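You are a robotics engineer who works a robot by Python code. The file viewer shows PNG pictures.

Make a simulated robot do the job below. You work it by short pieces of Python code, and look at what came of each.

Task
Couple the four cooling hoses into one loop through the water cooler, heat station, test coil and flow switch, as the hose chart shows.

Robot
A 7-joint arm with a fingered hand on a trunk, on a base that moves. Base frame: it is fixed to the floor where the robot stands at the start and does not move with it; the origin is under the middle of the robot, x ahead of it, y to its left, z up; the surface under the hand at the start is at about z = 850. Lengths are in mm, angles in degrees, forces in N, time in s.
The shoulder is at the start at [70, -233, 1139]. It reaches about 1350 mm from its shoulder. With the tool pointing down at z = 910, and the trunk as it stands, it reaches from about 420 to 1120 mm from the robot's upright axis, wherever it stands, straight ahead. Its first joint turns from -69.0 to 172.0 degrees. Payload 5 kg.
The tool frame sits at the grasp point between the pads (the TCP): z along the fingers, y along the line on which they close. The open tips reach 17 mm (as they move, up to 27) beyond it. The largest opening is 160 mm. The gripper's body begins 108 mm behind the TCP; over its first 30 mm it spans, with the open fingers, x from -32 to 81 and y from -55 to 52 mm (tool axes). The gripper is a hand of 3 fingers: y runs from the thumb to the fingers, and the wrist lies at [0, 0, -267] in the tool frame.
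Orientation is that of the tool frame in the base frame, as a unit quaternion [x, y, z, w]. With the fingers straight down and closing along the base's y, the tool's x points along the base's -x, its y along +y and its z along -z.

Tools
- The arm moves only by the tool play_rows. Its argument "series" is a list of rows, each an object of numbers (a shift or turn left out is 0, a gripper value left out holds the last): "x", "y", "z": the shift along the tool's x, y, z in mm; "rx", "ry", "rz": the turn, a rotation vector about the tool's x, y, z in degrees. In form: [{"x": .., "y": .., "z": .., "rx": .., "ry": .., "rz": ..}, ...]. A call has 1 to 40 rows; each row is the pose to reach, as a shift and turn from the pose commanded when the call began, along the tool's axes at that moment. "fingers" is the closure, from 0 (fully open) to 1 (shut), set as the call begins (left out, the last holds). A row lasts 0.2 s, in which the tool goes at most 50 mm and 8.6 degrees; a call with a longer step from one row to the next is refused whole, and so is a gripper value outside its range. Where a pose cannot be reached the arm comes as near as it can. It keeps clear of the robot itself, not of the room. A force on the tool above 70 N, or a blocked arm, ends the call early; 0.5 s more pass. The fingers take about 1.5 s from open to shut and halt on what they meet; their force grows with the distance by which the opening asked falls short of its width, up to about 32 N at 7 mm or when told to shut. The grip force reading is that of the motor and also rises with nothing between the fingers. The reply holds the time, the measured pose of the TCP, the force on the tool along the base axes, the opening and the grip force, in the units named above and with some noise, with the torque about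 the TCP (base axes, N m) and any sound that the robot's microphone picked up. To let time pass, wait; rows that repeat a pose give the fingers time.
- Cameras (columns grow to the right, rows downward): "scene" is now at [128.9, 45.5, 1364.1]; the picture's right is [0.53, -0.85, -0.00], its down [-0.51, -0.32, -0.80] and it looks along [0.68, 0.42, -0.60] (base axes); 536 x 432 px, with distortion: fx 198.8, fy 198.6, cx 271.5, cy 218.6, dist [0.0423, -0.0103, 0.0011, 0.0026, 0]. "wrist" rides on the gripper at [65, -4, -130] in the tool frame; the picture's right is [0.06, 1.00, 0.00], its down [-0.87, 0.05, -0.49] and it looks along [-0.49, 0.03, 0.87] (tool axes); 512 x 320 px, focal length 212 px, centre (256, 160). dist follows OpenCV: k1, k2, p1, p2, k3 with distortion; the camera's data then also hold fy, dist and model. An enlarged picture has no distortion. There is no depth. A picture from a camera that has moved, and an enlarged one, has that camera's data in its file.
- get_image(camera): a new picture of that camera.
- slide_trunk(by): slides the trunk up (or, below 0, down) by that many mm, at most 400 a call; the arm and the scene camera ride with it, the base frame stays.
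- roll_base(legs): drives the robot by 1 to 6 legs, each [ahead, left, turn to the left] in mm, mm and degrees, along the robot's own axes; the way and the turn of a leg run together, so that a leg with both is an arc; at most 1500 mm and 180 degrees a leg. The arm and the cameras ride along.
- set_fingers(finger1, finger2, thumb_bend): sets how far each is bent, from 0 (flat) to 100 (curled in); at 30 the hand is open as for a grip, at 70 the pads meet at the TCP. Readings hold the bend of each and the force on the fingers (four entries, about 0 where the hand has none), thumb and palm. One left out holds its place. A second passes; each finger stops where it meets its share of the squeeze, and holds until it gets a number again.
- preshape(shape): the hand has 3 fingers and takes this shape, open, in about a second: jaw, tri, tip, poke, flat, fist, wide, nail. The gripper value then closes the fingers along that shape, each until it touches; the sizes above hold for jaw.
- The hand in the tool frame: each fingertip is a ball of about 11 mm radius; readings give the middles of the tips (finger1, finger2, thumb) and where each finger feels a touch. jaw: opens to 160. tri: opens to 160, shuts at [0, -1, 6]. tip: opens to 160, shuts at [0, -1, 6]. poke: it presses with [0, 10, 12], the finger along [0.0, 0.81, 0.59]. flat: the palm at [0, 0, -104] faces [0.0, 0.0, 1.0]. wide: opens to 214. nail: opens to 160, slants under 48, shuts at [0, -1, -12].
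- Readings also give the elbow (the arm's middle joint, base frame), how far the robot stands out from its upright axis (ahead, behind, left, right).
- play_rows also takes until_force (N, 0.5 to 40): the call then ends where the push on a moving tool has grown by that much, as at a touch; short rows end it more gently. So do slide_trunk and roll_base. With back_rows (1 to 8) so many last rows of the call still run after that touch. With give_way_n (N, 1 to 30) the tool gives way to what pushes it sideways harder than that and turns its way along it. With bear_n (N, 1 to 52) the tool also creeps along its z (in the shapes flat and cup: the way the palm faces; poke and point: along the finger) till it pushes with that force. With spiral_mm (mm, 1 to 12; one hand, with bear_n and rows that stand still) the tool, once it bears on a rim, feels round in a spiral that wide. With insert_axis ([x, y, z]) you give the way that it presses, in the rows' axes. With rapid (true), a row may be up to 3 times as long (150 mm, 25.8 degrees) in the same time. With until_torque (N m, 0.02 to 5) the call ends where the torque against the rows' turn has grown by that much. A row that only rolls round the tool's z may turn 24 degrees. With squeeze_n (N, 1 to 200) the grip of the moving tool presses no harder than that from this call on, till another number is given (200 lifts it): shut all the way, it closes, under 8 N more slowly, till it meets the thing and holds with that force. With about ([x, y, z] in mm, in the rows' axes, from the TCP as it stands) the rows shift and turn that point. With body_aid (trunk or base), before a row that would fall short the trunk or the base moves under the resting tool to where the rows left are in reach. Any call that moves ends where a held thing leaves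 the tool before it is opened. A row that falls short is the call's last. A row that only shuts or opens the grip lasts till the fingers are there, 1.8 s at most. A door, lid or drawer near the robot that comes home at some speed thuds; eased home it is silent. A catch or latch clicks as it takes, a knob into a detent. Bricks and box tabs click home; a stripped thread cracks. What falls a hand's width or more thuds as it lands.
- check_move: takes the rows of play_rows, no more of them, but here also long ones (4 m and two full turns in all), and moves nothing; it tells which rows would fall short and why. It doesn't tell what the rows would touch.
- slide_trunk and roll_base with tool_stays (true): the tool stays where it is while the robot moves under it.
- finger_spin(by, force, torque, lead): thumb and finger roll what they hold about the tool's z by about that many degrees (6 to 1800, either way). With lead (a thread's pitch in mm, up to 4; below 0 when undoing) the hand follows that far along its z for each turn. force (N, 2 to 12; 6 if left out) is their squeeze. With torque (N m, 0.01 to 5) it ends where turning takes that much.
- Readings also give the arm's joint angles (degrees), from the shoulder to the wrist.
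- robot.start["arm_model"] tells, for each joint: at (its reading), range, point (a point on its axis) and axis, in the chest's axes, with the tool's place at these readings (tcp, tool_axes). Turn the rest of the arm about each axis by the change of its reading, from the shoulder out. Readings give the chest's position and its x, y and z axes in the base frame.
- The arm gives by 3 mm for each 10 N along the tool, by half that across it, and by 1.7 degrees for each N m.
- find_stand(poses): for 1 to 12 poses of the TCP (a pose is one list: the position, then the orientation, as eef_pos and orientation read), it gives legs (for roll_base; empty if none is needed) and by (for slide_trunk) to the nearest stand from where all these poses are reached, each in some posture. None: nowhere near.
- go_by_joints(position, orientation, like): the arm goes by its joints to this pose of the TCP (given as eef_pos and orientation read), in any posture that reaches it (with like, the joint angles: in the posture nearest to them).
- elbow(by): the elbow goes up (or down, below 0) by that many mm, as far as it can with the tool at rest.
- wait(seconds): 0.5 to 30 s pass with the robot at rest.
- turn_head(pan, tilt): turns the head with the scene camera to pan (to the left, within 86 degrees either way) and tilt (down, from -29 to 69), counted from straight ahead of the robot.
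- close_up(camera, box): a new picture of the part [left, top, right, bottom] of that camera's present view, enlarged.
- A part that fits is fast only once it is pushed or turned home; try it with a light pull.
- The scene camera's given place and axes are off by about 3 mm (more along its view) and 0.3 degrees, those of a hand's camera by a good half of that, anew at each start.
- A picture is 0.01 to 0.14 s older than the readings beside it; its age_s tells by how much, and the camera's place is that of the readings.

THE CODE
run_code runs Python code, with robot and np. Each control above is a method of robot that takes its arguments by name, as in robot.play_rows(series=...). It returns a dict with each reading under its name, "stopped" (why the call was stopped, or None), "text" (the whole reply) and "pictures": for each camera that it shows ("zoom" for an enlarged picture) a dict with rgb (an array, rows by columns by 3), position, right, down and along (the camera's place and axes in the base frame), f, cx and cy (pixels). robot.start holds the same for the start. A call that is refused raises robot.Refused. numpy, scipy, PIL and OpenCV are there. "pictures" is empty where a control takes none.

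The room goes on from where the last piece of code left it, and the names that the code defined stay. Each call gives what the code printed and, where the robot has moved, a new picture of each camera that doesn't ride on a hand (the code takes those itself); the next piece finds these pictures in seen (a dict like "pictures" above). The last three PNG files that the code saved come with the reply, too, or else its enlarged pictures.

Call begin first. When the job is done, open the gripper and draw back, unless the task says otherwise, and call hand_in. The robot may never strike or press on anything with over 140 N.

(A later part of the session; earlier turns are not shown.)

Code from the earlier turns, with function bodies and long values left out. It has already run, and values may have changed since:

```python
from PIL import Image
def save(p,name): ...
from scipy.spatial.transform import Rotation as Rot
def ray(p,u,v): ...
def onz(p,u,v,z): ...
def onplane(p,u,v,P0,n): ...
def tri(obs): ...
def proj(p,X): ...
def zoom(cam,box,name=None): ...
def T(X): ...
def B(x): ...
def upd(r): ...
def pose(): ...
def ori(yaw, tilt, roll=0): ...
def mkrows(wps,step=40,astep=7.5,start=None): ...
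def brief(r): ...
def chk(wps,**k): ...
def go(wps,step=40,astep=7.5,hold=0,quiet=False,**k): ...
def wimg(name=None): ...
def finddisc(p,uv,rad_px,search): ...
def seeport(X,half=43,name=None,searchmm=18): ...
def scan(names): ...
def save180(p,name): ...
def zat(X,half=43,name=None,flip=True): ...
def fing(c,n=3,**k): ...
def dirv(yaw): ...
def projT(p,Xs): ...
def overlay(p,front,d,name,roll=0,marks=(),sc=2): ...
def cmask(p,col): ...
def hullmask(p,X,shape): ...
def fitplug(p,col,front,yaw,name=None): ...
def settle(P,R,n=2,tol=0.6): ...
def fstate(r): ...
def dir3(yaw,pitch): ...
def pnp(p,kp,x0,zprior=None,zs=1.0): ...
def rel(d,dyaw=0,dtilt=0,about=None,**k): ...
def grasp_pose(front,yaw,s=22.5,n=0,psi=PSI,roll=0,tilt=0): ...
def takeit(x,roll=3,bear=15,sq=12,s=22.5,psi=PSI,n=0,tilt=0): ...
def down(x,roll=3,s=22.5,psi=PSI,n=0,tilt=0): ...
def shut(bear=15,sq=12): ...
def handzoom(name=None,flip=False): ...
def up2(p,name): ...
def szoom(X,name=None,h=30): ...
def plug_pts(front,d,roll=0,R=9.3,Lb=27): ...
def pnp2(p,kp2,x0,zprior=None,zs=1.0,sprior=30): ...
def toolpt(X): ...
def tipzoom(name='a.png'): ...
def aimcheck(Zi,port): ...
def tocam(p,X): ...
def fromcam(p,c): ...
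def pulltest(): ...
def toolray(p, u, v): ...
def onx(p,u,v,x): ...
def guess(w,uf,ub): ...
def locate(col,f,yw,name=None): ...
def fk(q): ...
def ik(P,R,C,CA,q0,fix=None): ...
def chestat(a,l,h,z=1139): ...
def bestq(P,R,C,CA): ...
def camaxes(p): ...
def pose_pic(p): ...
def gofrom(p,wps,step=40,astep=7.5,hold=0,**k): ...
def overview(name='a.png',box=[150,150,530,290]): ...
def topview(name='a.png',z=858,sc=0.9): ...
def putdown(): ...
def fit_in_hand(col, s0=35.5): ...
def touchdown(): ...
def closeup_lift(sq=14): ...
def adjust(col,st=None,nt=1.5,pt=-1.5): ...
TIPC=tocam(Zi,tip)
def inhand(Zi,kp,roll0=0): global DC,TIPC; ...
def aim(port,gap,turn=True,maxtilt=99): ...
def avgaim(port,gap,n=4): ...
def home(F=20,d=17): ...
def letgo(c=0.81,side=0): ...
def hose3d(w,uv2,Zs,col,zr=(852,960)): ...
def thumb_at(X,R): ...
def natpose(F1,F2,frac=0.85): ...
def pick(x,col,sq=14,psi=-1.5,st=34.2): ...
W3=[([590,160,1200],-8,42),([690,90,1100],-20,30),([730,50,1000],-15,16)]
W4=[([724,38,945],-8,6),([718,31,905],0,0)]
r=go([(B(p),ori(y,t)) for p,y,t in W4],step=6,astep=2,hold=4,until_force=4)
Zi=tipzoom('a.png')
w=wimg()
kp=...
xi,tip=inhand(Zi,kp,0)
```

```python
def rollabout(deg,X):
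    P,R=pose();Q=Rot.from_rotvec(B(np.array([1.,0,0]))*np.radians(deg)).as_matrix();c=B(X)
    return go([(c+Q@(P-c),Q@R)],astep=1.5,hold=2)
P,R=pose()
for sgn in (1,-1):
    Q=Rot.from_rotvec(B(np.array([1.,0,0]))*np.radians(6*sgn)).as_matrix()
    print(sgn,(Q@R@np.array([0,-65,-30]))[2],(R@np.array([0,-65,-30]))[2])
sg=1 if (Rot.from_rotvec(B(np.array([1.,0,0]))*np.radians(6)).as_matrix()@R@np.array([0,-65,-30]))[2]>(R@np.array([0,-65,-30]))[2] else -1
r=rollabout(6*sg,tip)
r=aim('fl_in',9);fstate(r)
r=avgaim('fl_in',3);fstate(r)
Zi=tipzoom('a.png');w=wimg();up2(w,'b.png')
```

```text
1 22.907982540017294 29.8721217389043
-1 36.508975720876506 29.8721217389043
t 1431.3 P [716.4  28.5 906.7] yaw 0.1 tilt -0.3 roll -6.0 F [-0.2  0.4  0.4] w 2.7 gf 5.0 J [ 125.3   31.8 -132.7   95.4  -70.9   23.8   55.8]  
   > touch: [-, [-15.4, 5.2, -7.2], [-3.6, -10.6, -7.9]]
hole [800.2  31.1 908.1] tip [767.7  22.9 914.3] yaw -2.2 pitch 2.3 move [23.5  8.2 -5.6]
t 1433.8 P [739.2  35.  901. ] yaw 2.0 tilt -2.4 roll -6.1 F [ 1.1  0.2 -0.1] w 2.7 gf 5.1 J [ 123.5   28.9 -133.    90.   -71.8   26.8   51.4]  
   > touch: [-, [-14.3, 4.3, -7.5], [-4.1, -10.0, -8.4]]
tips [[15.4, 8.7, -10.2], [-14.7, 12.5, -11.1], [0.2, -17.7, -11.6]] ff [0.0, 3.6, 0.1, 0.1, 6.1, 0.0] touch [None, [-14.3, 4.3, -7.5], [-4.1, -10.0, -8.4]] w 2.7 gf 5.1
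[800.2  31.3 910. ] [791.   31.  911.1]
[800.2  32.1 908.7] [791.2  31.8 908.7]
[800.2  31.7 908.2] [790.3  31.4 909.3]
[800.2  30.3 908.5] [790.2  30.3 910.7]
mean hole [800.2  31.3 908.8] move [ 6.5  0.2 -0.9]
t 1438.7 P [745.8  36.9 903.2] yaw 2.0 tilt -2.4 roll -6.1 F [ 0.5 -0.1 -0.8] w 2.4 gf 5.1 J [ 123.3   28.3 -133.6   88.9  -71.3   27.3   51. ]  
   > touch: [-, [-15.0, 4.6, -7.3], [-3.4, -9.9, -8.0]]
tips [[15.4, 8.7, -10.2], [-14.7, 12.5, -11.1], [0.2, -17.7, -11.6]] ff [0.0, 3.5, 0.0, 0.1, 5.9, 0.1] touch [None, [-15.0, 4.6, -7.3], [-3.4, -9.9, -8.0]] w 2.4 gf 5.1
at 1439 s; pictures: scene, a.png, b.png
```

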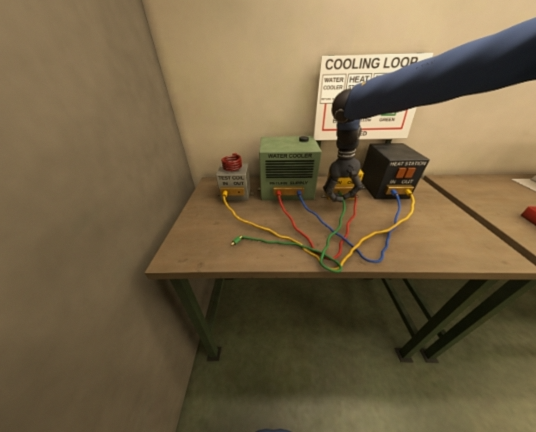

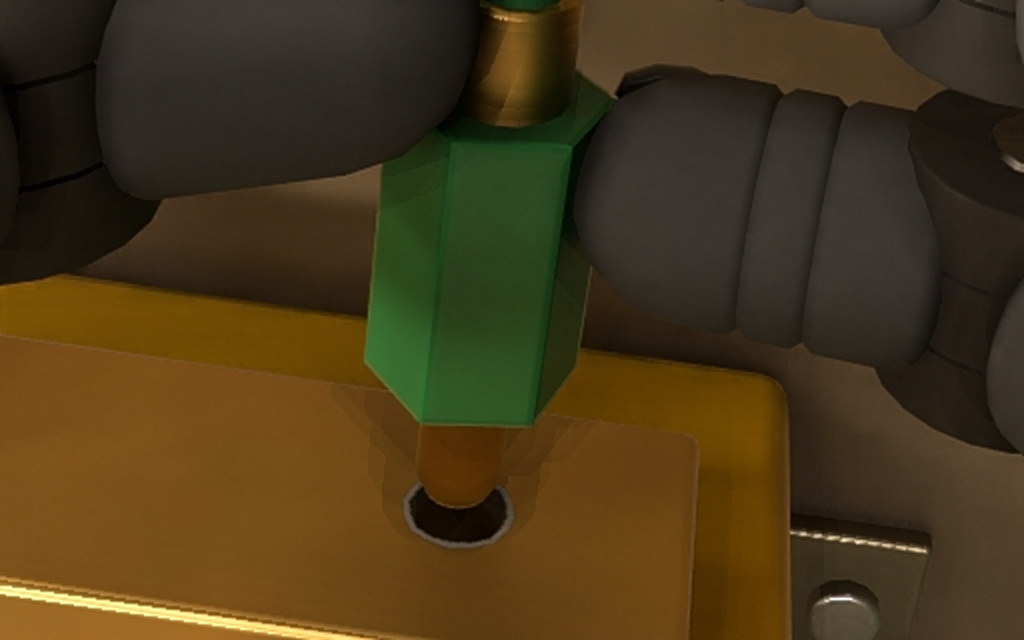

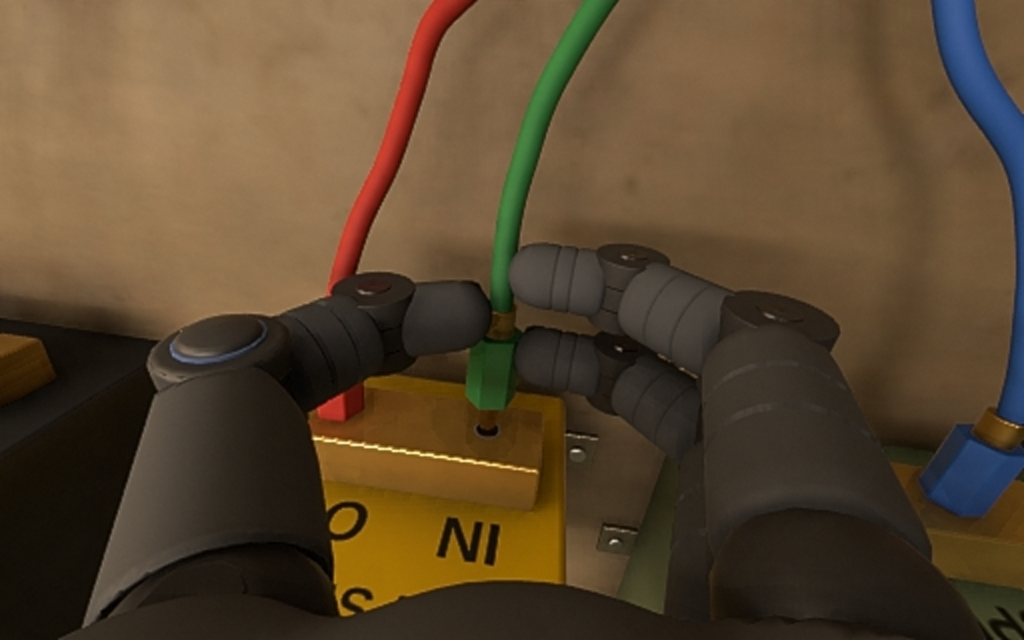

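```python
r=rel([12,0,0],step=0.8,until_force=3,hold=2);fstate(r)
r=upd(robot.play_rows(series=[dict(z=0)]*8,fingers=1.0,squeeze_n=15));fstate(r)
Zi=tipzoom('a.png');print(fromcam(Zi,TIPC))
```

```text
t 1441.1 P [751.7  36.4 901.9] yaw 2.0 tilt -2.4 roll -6.1 F [-1.   1.   0.5] w 3.1 gf 5.3 J [ 122.9   27.9 -133.6   87.9  -71.3   27.4   50.5] STOP stopped in row 9: the force on the tool changed by as much as was asked; the commanded pose now lies on the row's line, as far along as the tool got
   > touch: [-, [-15.2, 4.9, -8.7], [-4.4, -10.7, -8.7]]
tips [[15.4, 8.7, -10.2], [-14.7, 12.5, -11.1], [0.2, -17.7, -11.6]] ff [0.0, 4.1, 0.0, 0.0, 6.4, 0.0] touch [None, [-15.2, 4.9, -8.7], [-4.4, -10.7, -8.7]] w 3.1 gf 5.3
tips [[15.4, 8.7, -10.2], [-14.7, 12.5, -11.1], [0.2, -17.7, -11.6]] ff [0.0, 4.2, 0.0, 0.0, 6.3, 0.1] touch [None, [-15.2, 4.8, -8.0], [-5.4, -10.8, -8.4]] w 3.1 gf 5.2
[802.5  33.6 910.2]
at 1443 s; pictures: scene, a.png
```

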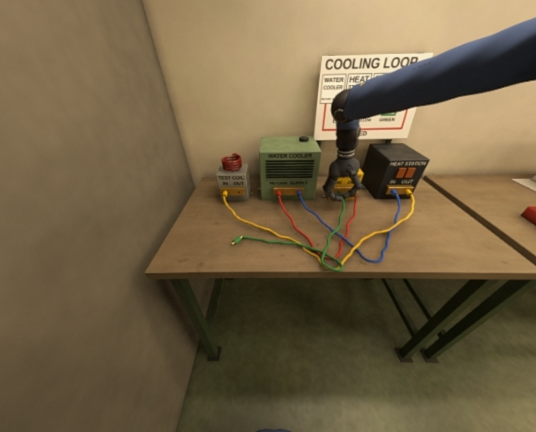

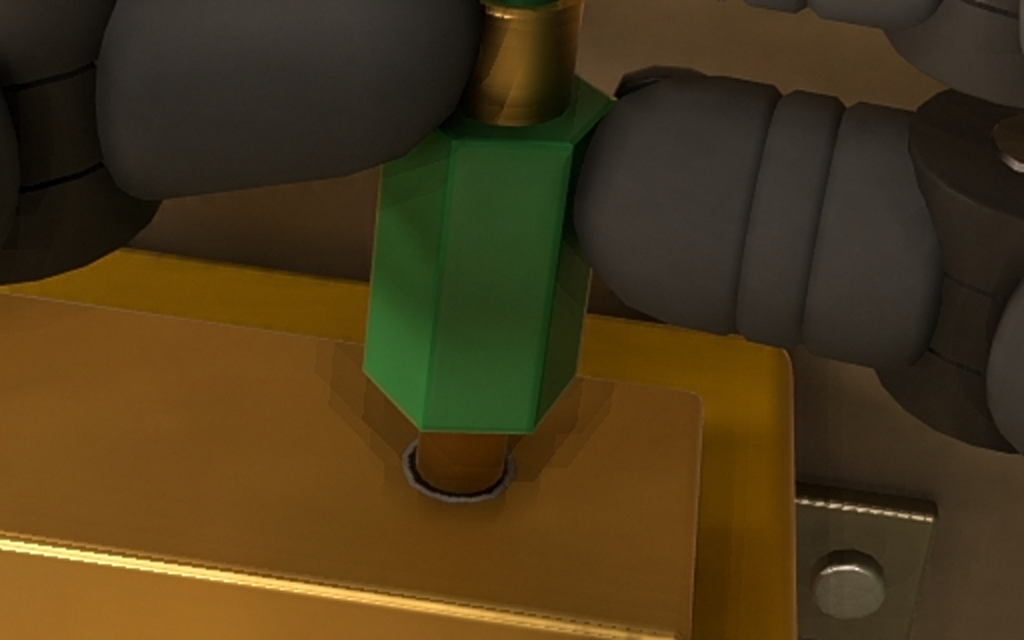

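```python
r=rel([0,0,0.7],step=1,hold=1,quiet=True)
r=rel([12,0,0],step=0.6,until_force=7,hold=2);fstate(r)
Zi=tipzoom('a.png');print(fromcam(Zi,TIPC))
```

```text
t 1446.3 P [757.4  36.2 901.9] yaw 2.0 tilt -2.3 roll -6.0 F [-2.1  0.1  0.5] w 3.0 gf 4.7 J [ 122.7   27.6 -133.6   87.   -71.5   27.6   49.9] STOP stopped in row 13: the force on the tool changed by as much as was asked; the commanded pose now lies on the row's line, as far along as the tool got
   > touch: [-, [-15.1, 4.6, -8.6], [-4.3, -10.1, -10.0]]
tips [[15.4, 8.7, -10.2], [-14.7, 12.5, -11.1], [0.2, -17.7, -11.6]] ff [0.1, 4.1, 0.1, 0.0, 5.6, 0.0] touch [None, [-15.1, 4.6, -8.6], [-4.3, -10.1, -10.0]] w 3.0 gf 4.7
[807.2  30.9 910. ]
at 1446 s; pictures: scene, a.png
```

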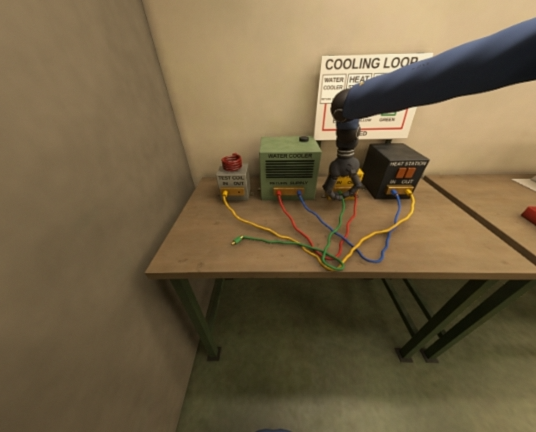

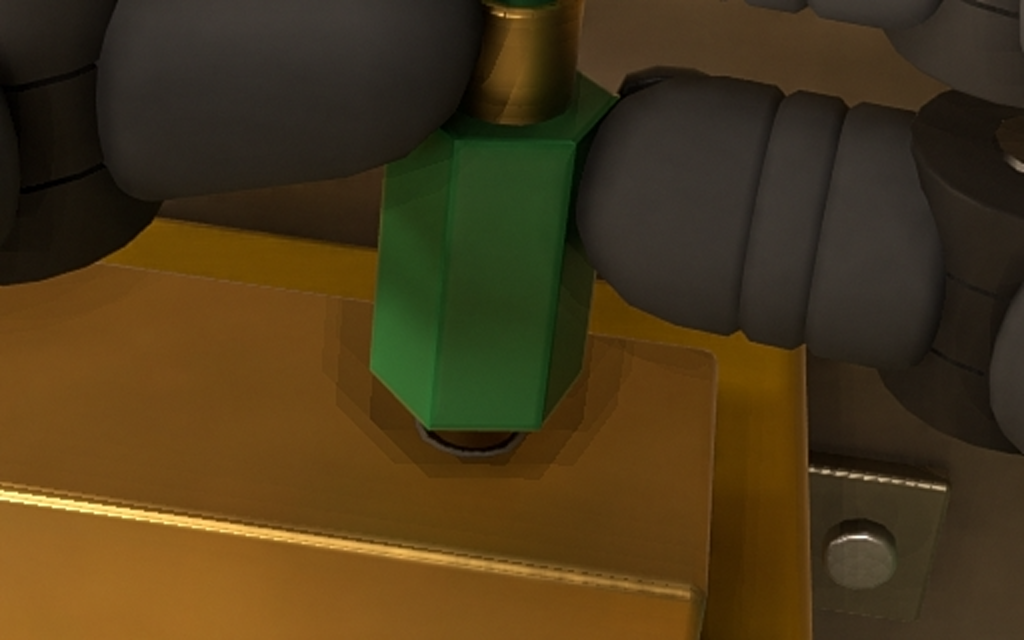

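```python
r=home(d=15)
```

```text
t 1450.3 P [763.8  35.  903.1] yaw 1.9 tilt -2.6 roll -6.0 F [-5.2  0.3  0.5] w 3.3 gf 5.0 J [ 122.1   27.  -133.6   85.3  -72.    28.3   48.9] STOP stopped in row 18: the force on the tool changed by as much as was asked; the commanded pose now lies on the row's line, as far along as the tool got
   > touch: [-, [-14.3, 5.7, -9.1], [-6.9, -11.2, -9.1]]
   > heard: snap
tips [[15.4, 8.7, -10.2], [-14.7, 12.5, -11.1], [-0.8, -17.6, -13.3]] ff [0.0, 4.6, 0.0, 0.1, 8.1, 0.0] touch [None, [-14.3, 5.7, -9.1], [-6.9, -11.2, -9.1]] w 3.3 gf 5.0
[813.4  31.7 908.4]
at 1450 s; pictures: scene, a.png
```

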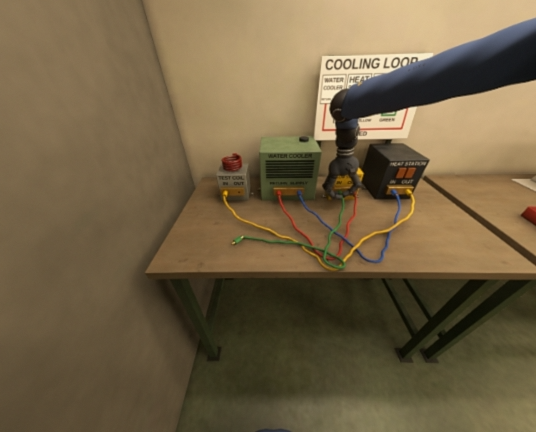

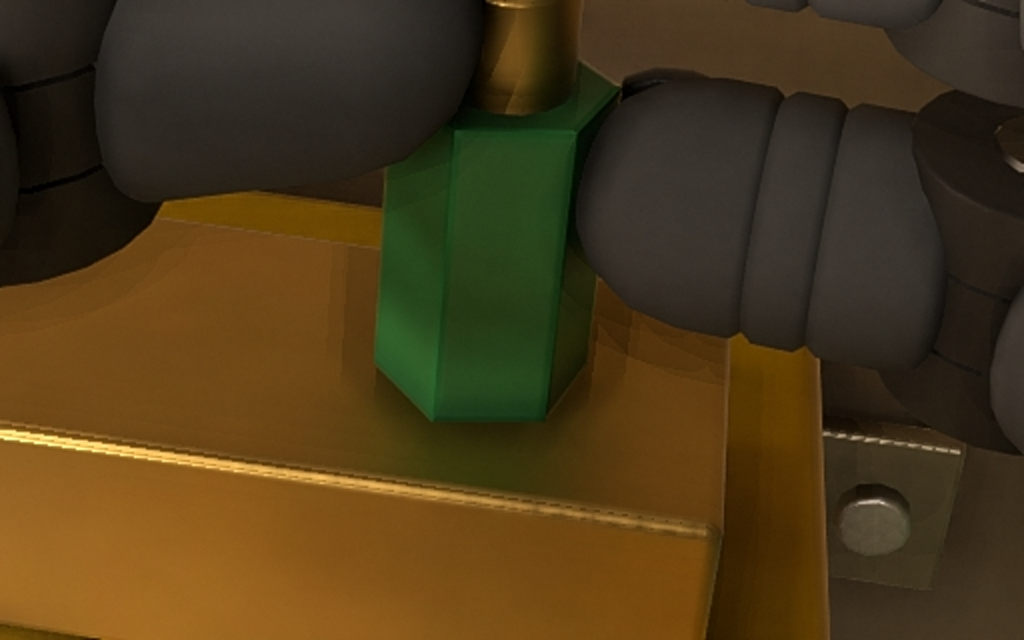

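```python
r=letgo(0.87,side=2)
r=go([(B([660,100,1020]),ori(20,0))],step=25,astep=5,hold=2)
topview('b.png')
r=fing(0.81,2,squeeze_n=5)
r=go([(B([560,400,980]),ori(90,0))],step=30,astep=6,hold=2)
w=wimg();up2(w,'a.png')
```

```text
f0 [-1.   0.   0.1] [763.5  35.  903.4]
f1 [ 5.4 -0.6  1.2] [761.5  36.2 902.3]
t 1455.9 P [761.5  36.  902.1] yaw 2.4 tilt -2.7 roll -6.0 F [ 0.3 -0.8  0.4] w 20.4 gf 0.1 J [ 122.2   27.1 -133.4   85.7  -72.    28.2   48.7]  
t 1457.7 P [759.7  37.5 927.2] yaw 2.4 tilt -2.7 roll -6.0 F [ 0.2 -0.3  0.3] w 20.4 gf 0.0 J [ 123.7   27.1 -132.9   85.5  -73.6   29.3   47.9]  
t 1459.1 P [745.6  38.7 976.1] yaw 2.5 tilt -2.6 roll -6.1 F [-0.6  0.2  1. ] w 20.4 gf 0.1 J [ 127.6   27.4 -132.6   86.9  -76.2   31.7   47.3]  
t 1460.8 P [ 659.1  100.2 1019.4] yaw 19.6 tilt -0.0 roll -0.1 F [-0.3  0.7 -0.6] w 20.3 gf 0.1 J [ 133.7   33.  -127.2  102.4  -72.3   32.1   42.8]  
t 1465.0 P [560.1 399.  981.4] yaw 90.0 tilt 0.1 roll -0.2 F [0.7 0.9 0. ] w 27.5 gf 0.1 J [ 131.3   11.5 -118.   108.8  -59.3   32.     6.1]
at 1465 s; pictures: scene, c.png, b.png, a.png
```

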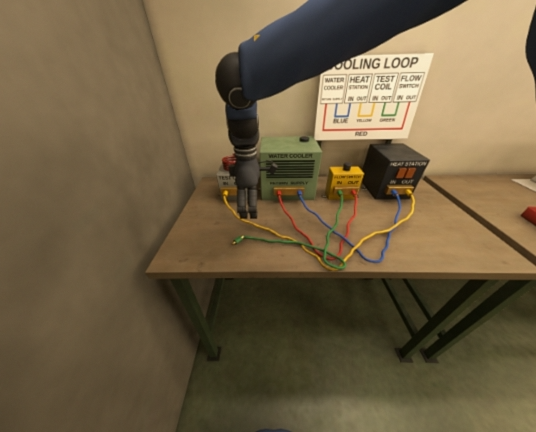

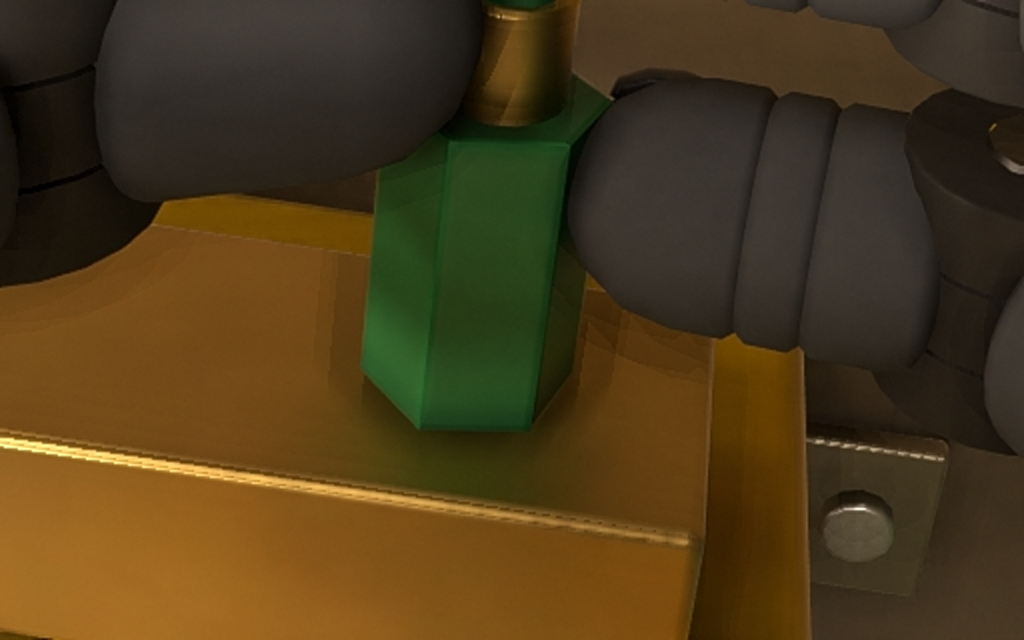

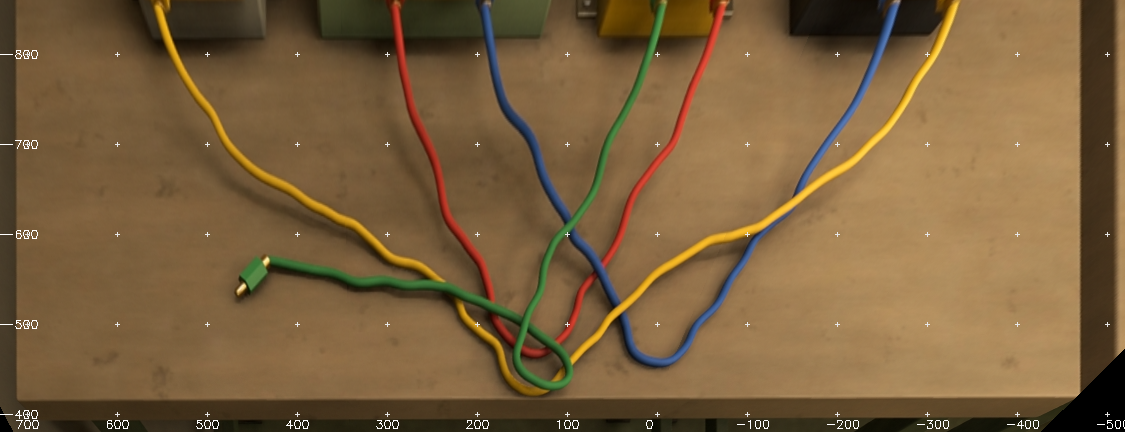

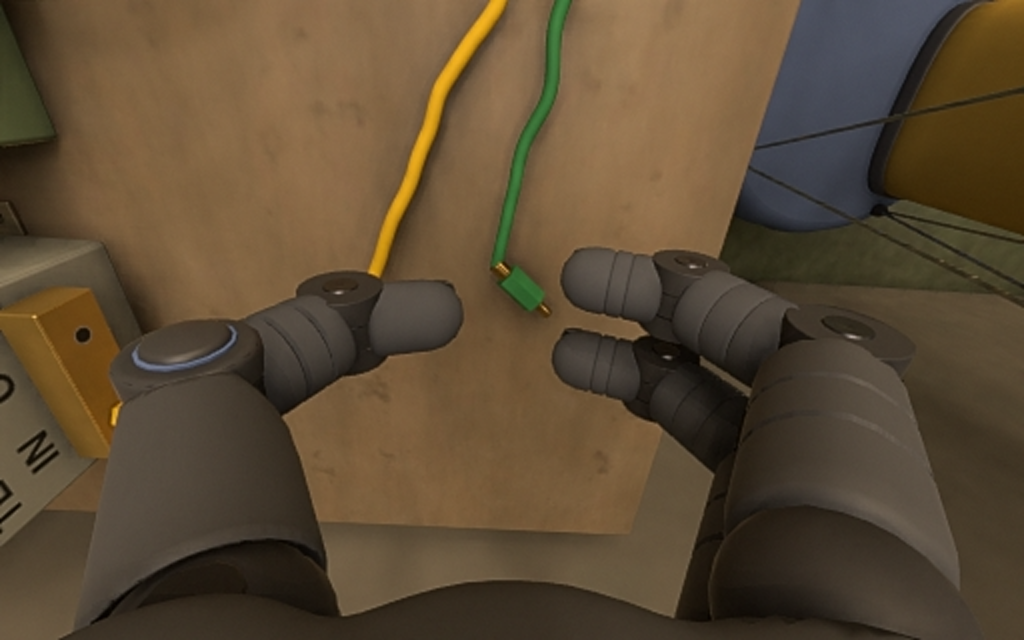

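```python
f,yw=guess(w,(538,302),(508,275));print(f,yw)
G=np.array([f[0],f[1],0])-dirv(yw)*25
wps=[(B(G+[0,0,928]),ori(yw-5,0))];print(chk(wps)['text'])
r=go(wps,step=12,astep=5,hold=2)
w=wimg();up2(w,'a.png')
x=locate('green',f[:2],yw,'b.png')
```

```text
[539.1 460.9 860.3] 139.27696815878818
6 every row is in reach
fingertips at the last pose, as now bent (base frame): [[364.0, 587.0, 940.0], [337.0, 598.0, 940.0], [372.0, 640.0, 940.0]]
every row is in reach
fingertips at the last pose, as now bent (base frame): [[364.0, 587.0, 940.0], [337.0, 598.0, 940.0], [372.0, 640.0, 940.0]]
t 1467.5 P [556.5 446.5 928.3] yaw 134.2 tilt -0.0 roll 0.1 F [-0.9 -0.5 -0.4] w 27.8 gf 0.0 J [ 130.2    5.  -122.2  107.2  -51.9   30.4  -33.1]  
green [540.  459.6 138.1]
at 1468 s; pictures: scene, a.png, b.png
```

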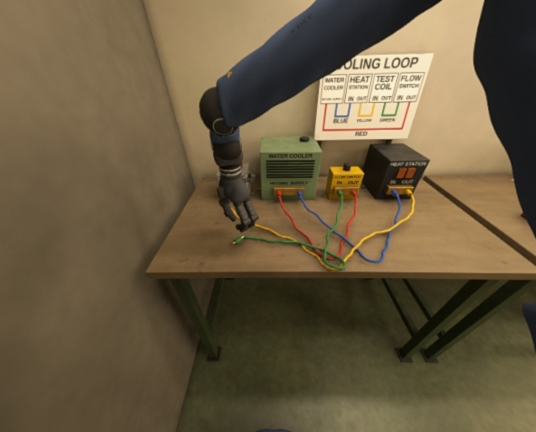

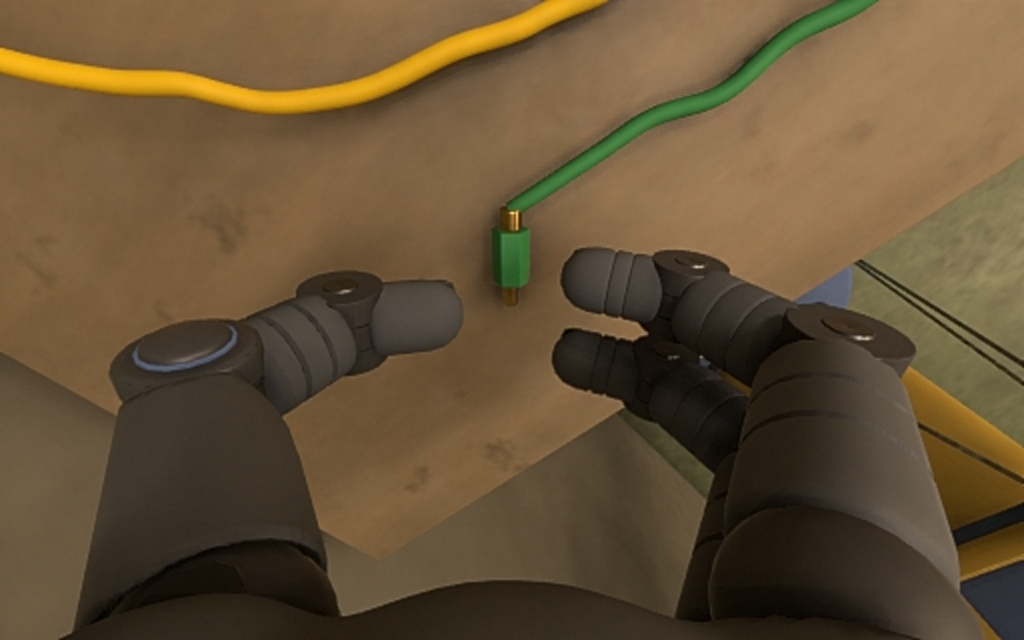

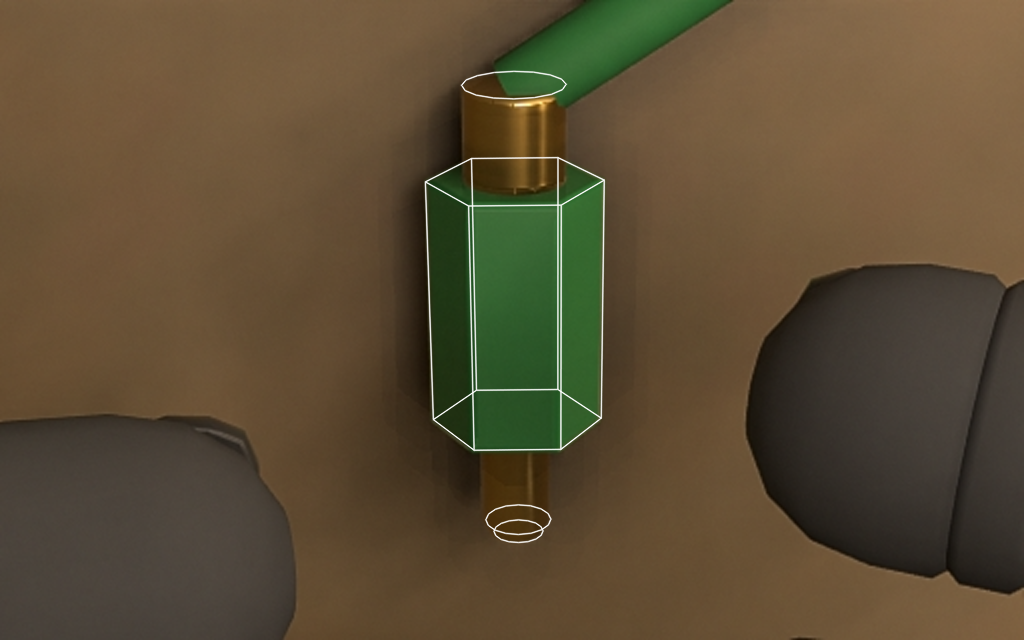

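```python
G=np.array([x[0],x[1],0])-dirv(x[2])*13
RG=ori(x[2],0,0.5)
p=wimg()
r=gofrom(p,[(B(G+[0,0,885]),RG),(B(G+[0,0,852.5]),RG)],step=6,hold=2,until_force=3)
r=upd(robot.play_rows(series=[dict(z=0)]*8,fingers=1.0,squeeze_n=5));fstate(r)
Fe=np.array([535,448,0.])
r=go([(B(Fe+dirv(86)*27+[0,0,855]),ori(86,0,0.5))],step=3,astep=3,hold=1,until_force=4);fstate(r)
r=rel([10,-4,0],step=2)
w=wimg();up2(w,'c.png')
r=rel([0,0,-3],step=1,until_force=2.5)
r=fing(0.81,6,squeeze_n=5)
r=rel(dirv(86)*-15+np.array([0,0,68]),step=10,hold=2)
w=wimg();up2(w,'a.png');topview('b.png')
```

```text
t 1471.3 P [549.5 453.5 851.2] yaw 138.3 tilt 0.2 roll 0.3 F [-0.1 -0.1  0.5] w 27.8 gf 0.0 J [ 125.     2.7 -124.5  108.   -49.4   24.3  -35. ]  
tips [[15.1, 15.2, -11.8], [-15.3, 14.9, -11.8], [-0.5, -18.4, -14.5]] ff [2.2, 1.2, 0.1, 0.0, 3.4, 0.0] touch [[15.8, 7.5, -6.6], [-11.3, 6.9, -8.0], [-0.5, -8.8, -8.2]] w 11.7 gf 4.4
t 1477.9 P [538.5 474.3 853.7] yaw 86.2 tilt -0.3 roll 0.5 F [0.8 0.7 0.1] w 10.0 gf 4.8 J [ 120.6    3.5 -117.5  107.   -57.5   22.4   16.3]  
   > touch: [[12.3, 5.8, -5.5], [-10.2, 7.0, -3.5], [1.6, -8.7, -5.9]]
tips [[15.3, 14.0, -12.1], [-14.4, 14.1, -12.3], [-0.5, -18.1, -13.5]] ff [1.2, 1.9, 0.0, 0.0, 2.8, 0.1] touch [[12.3, 5.8, -5.5], [-10.2, 7.0, -3.5], [1.6, -8.7, -5.9]] w 10.0 gf 4.8
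t 1479.4 P [546.5 471.5 853.3] yaw 86.4 tilt -0.4 roll 0.3 F [0.4 0.  0.6] w 9.6 gf 4.3 J [ 120.4    3.7 -118.   106.1  -57.6   22.7   15. ]  
   > touch: [[13.1, 6.4, -5.7], [-10.0, 7.0, -3.8], [0.8, -8.8, -8.5]]
t 1480.8 P [545.8 471.6 853.6] yaw 86.4 tilt -0.4 roll 0.3 F [0.6 0.2 0.6] w 9.8 gf 5.3 J [ 120.3    3.7 -118.   106.1  -57.7   22.6   15. ] STOP stopped in row 3: the force on the tool changed by as much as was asked; the commanded pose now lies on the row's line, as far along as the tool got
   > touch: [[12.7, 5.7, -7.0], [-9.9, 7.4, -3.9], [0.7, -9.4, -7.8]]
t 1485.0 P [546.7 455.2 920.6] yaw 86.2 tilt -0.3 roll 0.4 F [0.  0.  0.9] w 29.4 gf 0.0 J [ 125.1    6.3 -115.8  106.9  -59.7   27.6   13.6]
at 1485 s; pictures: scene, c.png, a.png, b.png
```

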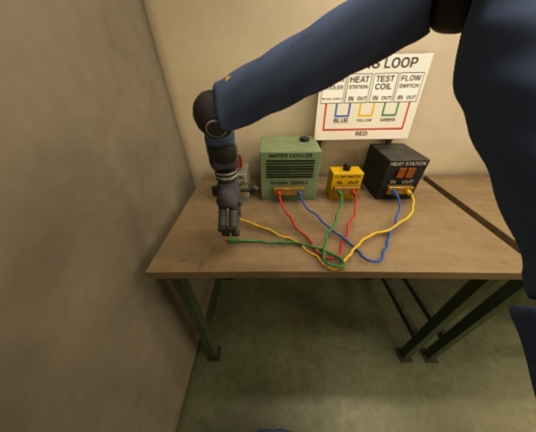

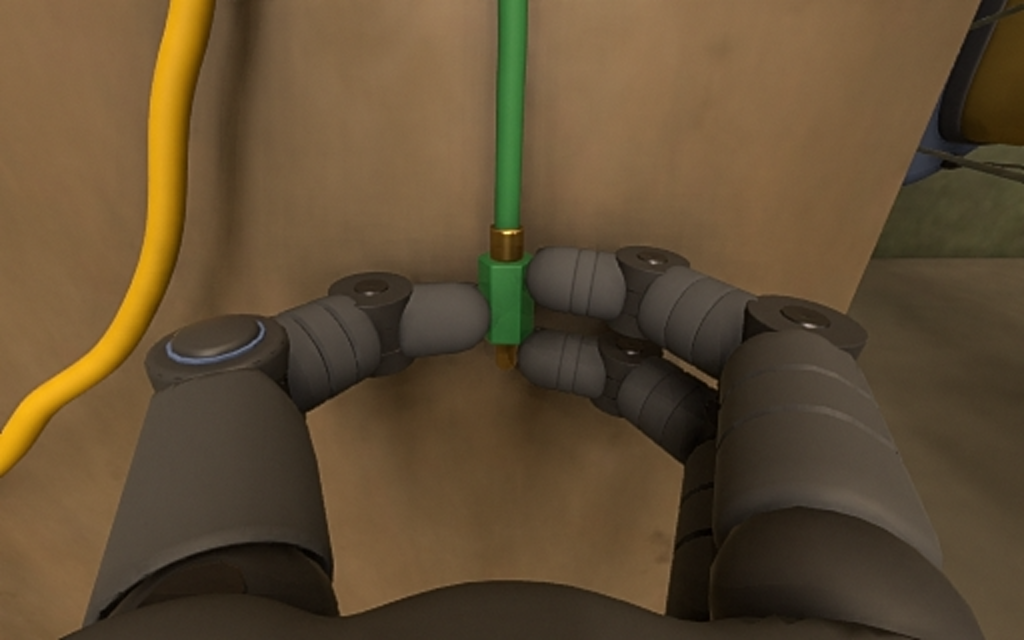

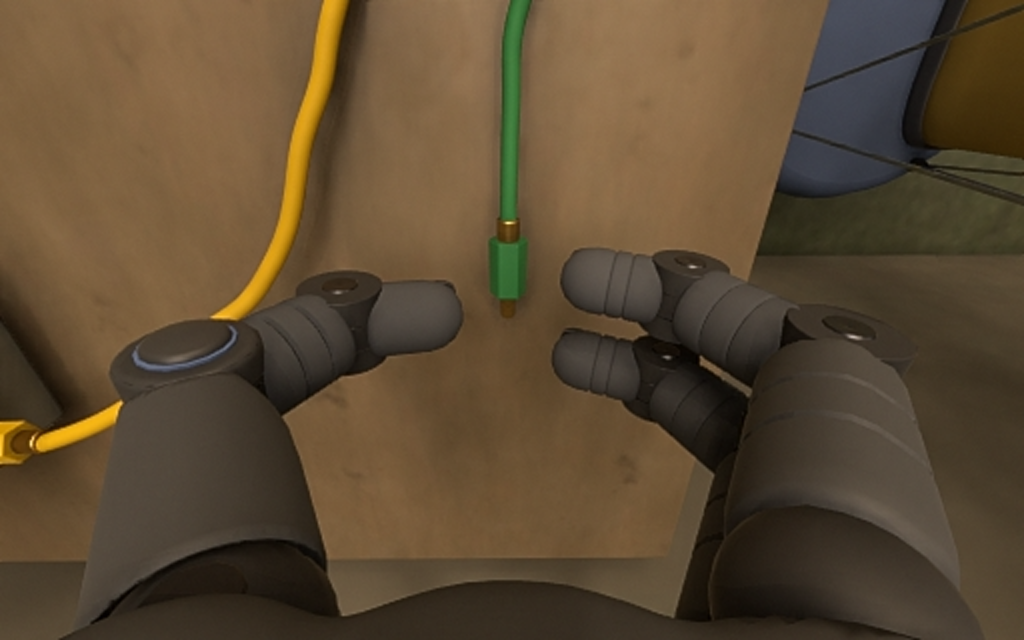

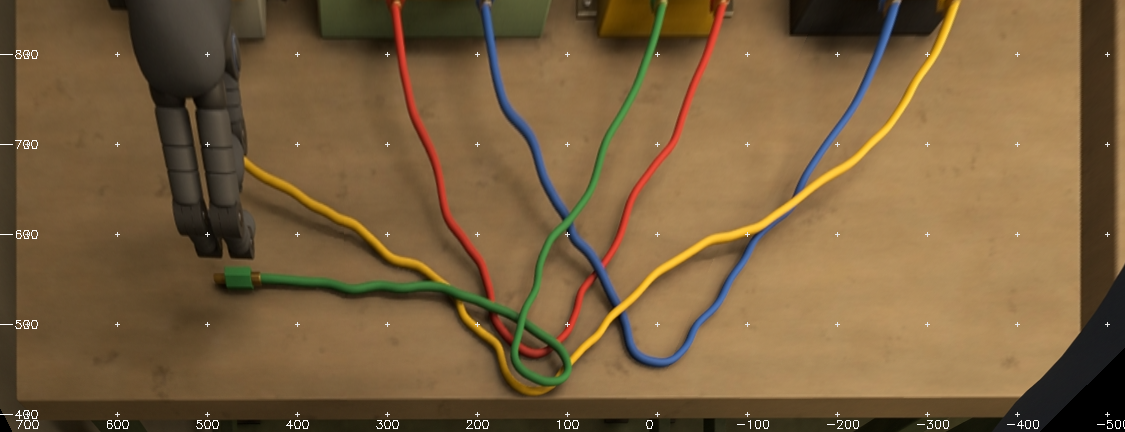

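```python
f,yw=guess(w,(508,293),(508,243));print(f,yw)
x=locate('green',f[:2],yw,'b.png')
r=pick(x,'green',st=34.3)
```

```text
[548.1 480.7 860.3] 89.65393133257368
green [548.2 480.   89.2]
t 1488.2 P [545.3 446.5 856.5] yaw 87.8 tilt 0.3 roll 0.6 F [ 0.1  0.1 -0.1] w 29.4 gf 0.1 J [ 120.7    6.3 -118.4  108.3  -57.2   22.    12.9]  
t 1490.4 P [545.7 448.2 848.2] yaw 87.8 tilt 0.2 roll 0.5 F [-0.4 -0.6  6.1] w 30.6 gf 0.0 J [ 120.1    6.2 -118.6  108.2  -57.1   21.2   12.9]  
   > touch: [[18.5, 19.5, -1.2], [-11.9, 19.3, -0.8], [-0.3, -26.5, -2.5]]
in hand: s 32.2 n 2.3 psi -1.8
t 1494.0 P [545.  446.  848.9] yaw 87.8 tilt 0.2 roll 0.5 F [-0.2  1.1  5.5] w 30.3 gf 0.0 J [ 120.1    6.5 -118.6  108.4  -57.1   21.2   12.7]  
   > touch: [[18.6, 18.5, -1.9], [-11.3, 18.7, -1.2], [-0.6, -26.7, -1.8]]
in hand: s 34.3 n 2.4 psi -2.1
tips [[15.2, 6.9, -12.8], [-14.9, 15.7, -11.5], [0.2, -20.0, -13.1]] ff [4.3, 2.1, 0.1, 0.1, 6.2, 0.0] touch [[14.7, 6.3, -1.8], [-16.5, 8.1, -7.3], [-0.5, -14.4, -6.7]] w 7.1 gf 5.4
t 1498.9 P [544.4 445.7 858. ] yaw 87.8 tilt 0.3 roll 0.6 F [ 0.3 -0.4  0. ] w 5.5 gf 5.3 J [ 120.6    6.7 -118.1  108.5  -57.6   21.9   12.7]  
   > touch: [-, [-15.6, 5.0, -8.1], [-0.2, -10.3, -10.6]]
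tips [[14.7, 6.7, -10.2], [-14.8, 14.1, -11.7], [-0.7, -18.4, -13.6]] ff [0.1, 1.2, 0.0, 0.1, 3.4, 0.0] touch [None, [-15.6, 5.0, -8.1], [-0.2, -10.3, -10.6]] w 5.5 gf 5.3
tips [[14.6, 6.7, -10.3], [-15.2, 12.7, -12.0], [0.1, -16.8, -13.1]] ff [0.1, 5.0, 0.0, 0.0, 10.2, 0.0] touch [None, [-15.0, 4.0, -8.7], [-1.0, -10.2, -9.8]] w 3.2 gf 14.0
at 1502 s; pictures: scene, b.png, a.png
```

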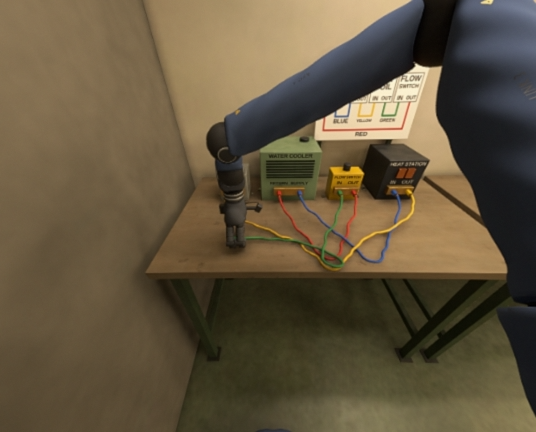

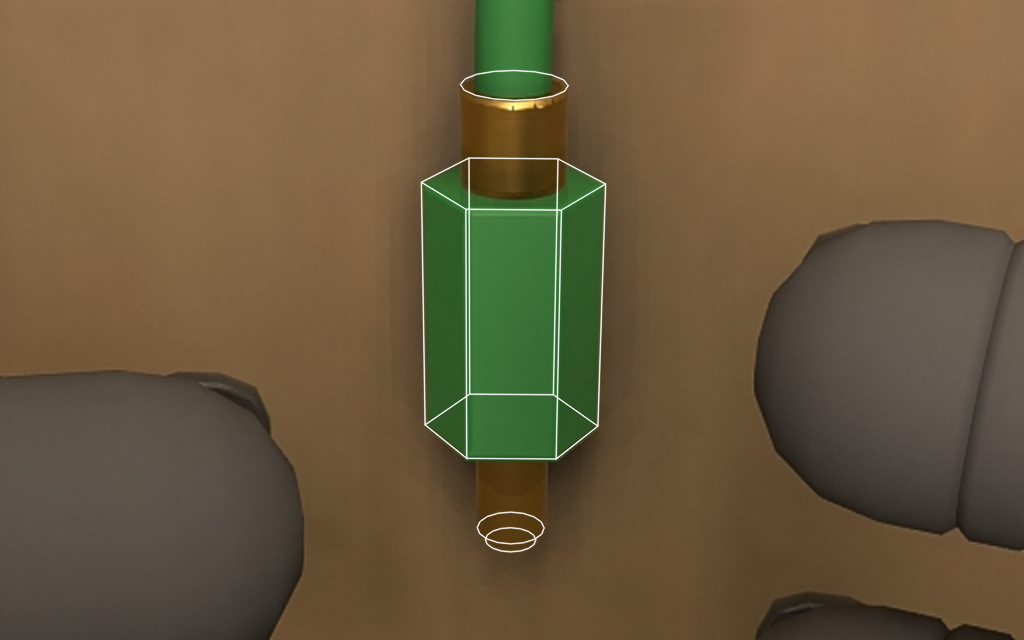

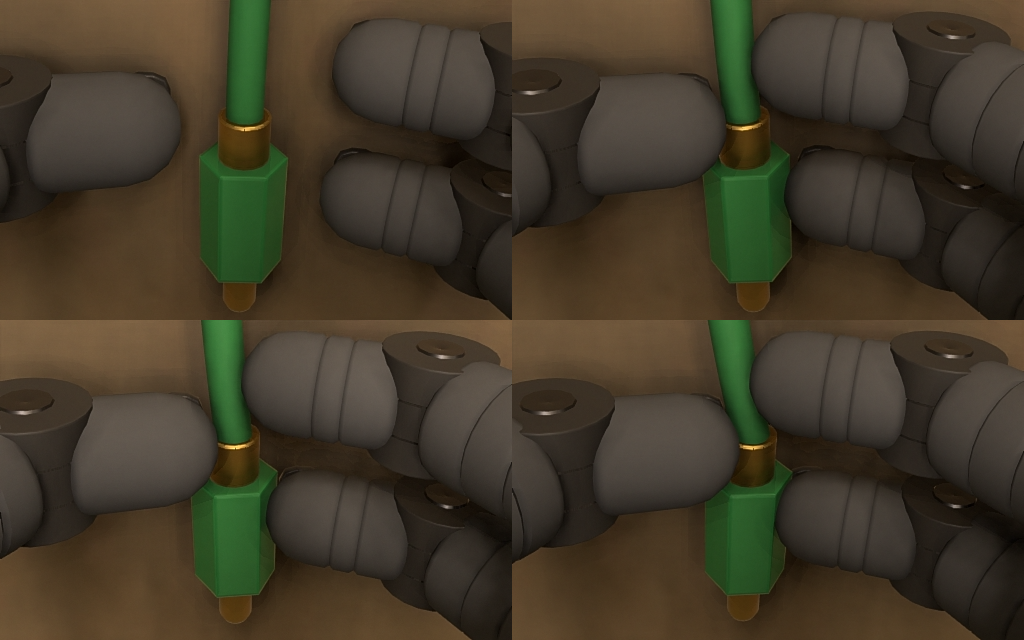

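```python
W=[([555,443,900],84,4),([600,440,935],70,8),([680,445,935],45,8)]
r=go([(B(p),ori(y,t)) for p,y,t in W],step=7,astep=2.5,hold=1,until_force=4);fstate(r)
Image.fromarray(handzoom()['rgb']).save('a.png');topview('b.png')
```

```text
t 1509.7 P [681.2 444.4 934.7] yaw 45.1 tilt 8.1 roll -0.2 F [ 0.5 -0.7  0.6] w 2.9 gf 14.5 J [ 120.1   10.  -114.8   95.1  -61.7   22.2   41.7]  
   > touch: [-, [-14.8, 5.0, -9.3], [-0.6, -8.6, -9.7]]
tips [[14.6, 6.7, -10.3], [-15.2, 12.7, -12.0], [0.1, -16.8, -13.1]] ff [0.0, 5.5, 0.0, 0.1, 10.6, 0.0] touch [None, [-14.8, 5.0, -9.3], [-0.6, -8.6, -9.7]] w 2.9 gf 14.5
at 1510 s; pictures: scene, a.png, b.png
```

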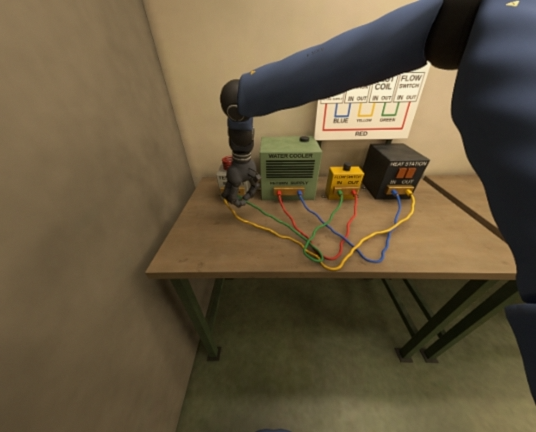

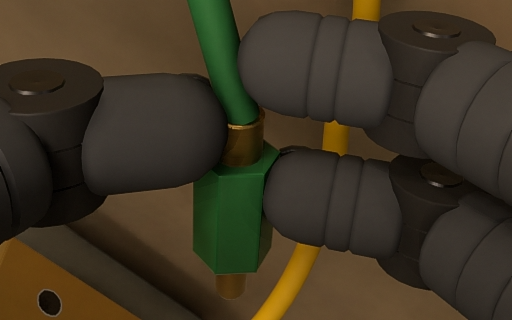

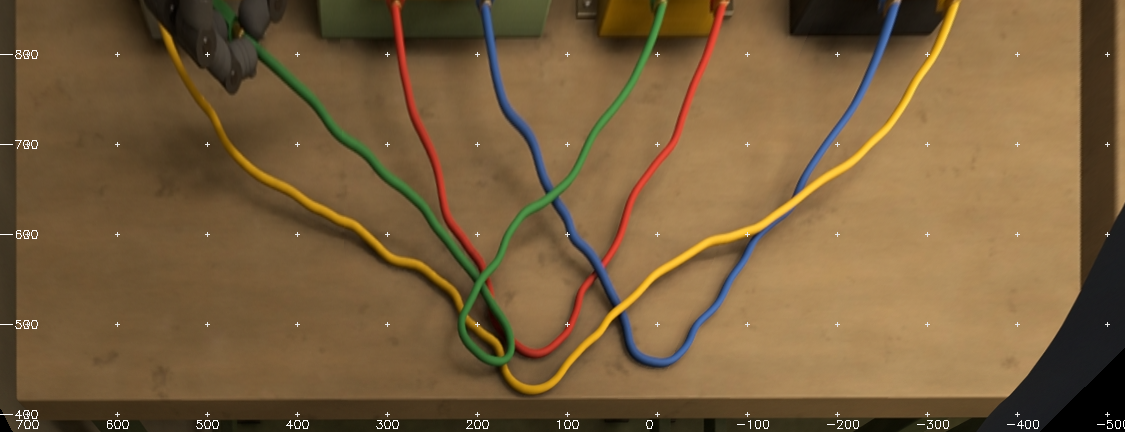

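```python
r=go([(B([705,463,922]),ori(20,3,3)),(B([718,472,906]),ori(0,0,5))],step=5,astep=2.5,hold=3,until_force=4);fstate(r)
Zi=tipzoom('a.png');w=wimg();up2(w,'b.png')
```

```text
t 1514.6 P [718.1 469.2 907.3] yaw -0.2 tilt 0.1 roll 5.1 F [ 1.1  0.2 -1.1] w 2.5 gf 13.6 J [ 112.4    6.1 -110.2   81.9  -70.2   25.2   77.5]  
   > touch: [-, [-15.2, 5.1, -8.9], [-0.1, -9.1, -10.4]]
tips [[14.6, 6.7, -10.3], [-15.2, 12.7, -12.0], [0.1, -16.8, -13.1]] ff [0.1, 5.9, 0.0, 0.1, 10.7, 0.0] touch [None, [-15.2, 5.1, -8.9], [-0.1, -9.1, -10.4]] w 2.5 gf 13.6
at 1515 s; pictures: scene, a.png, b.png
```

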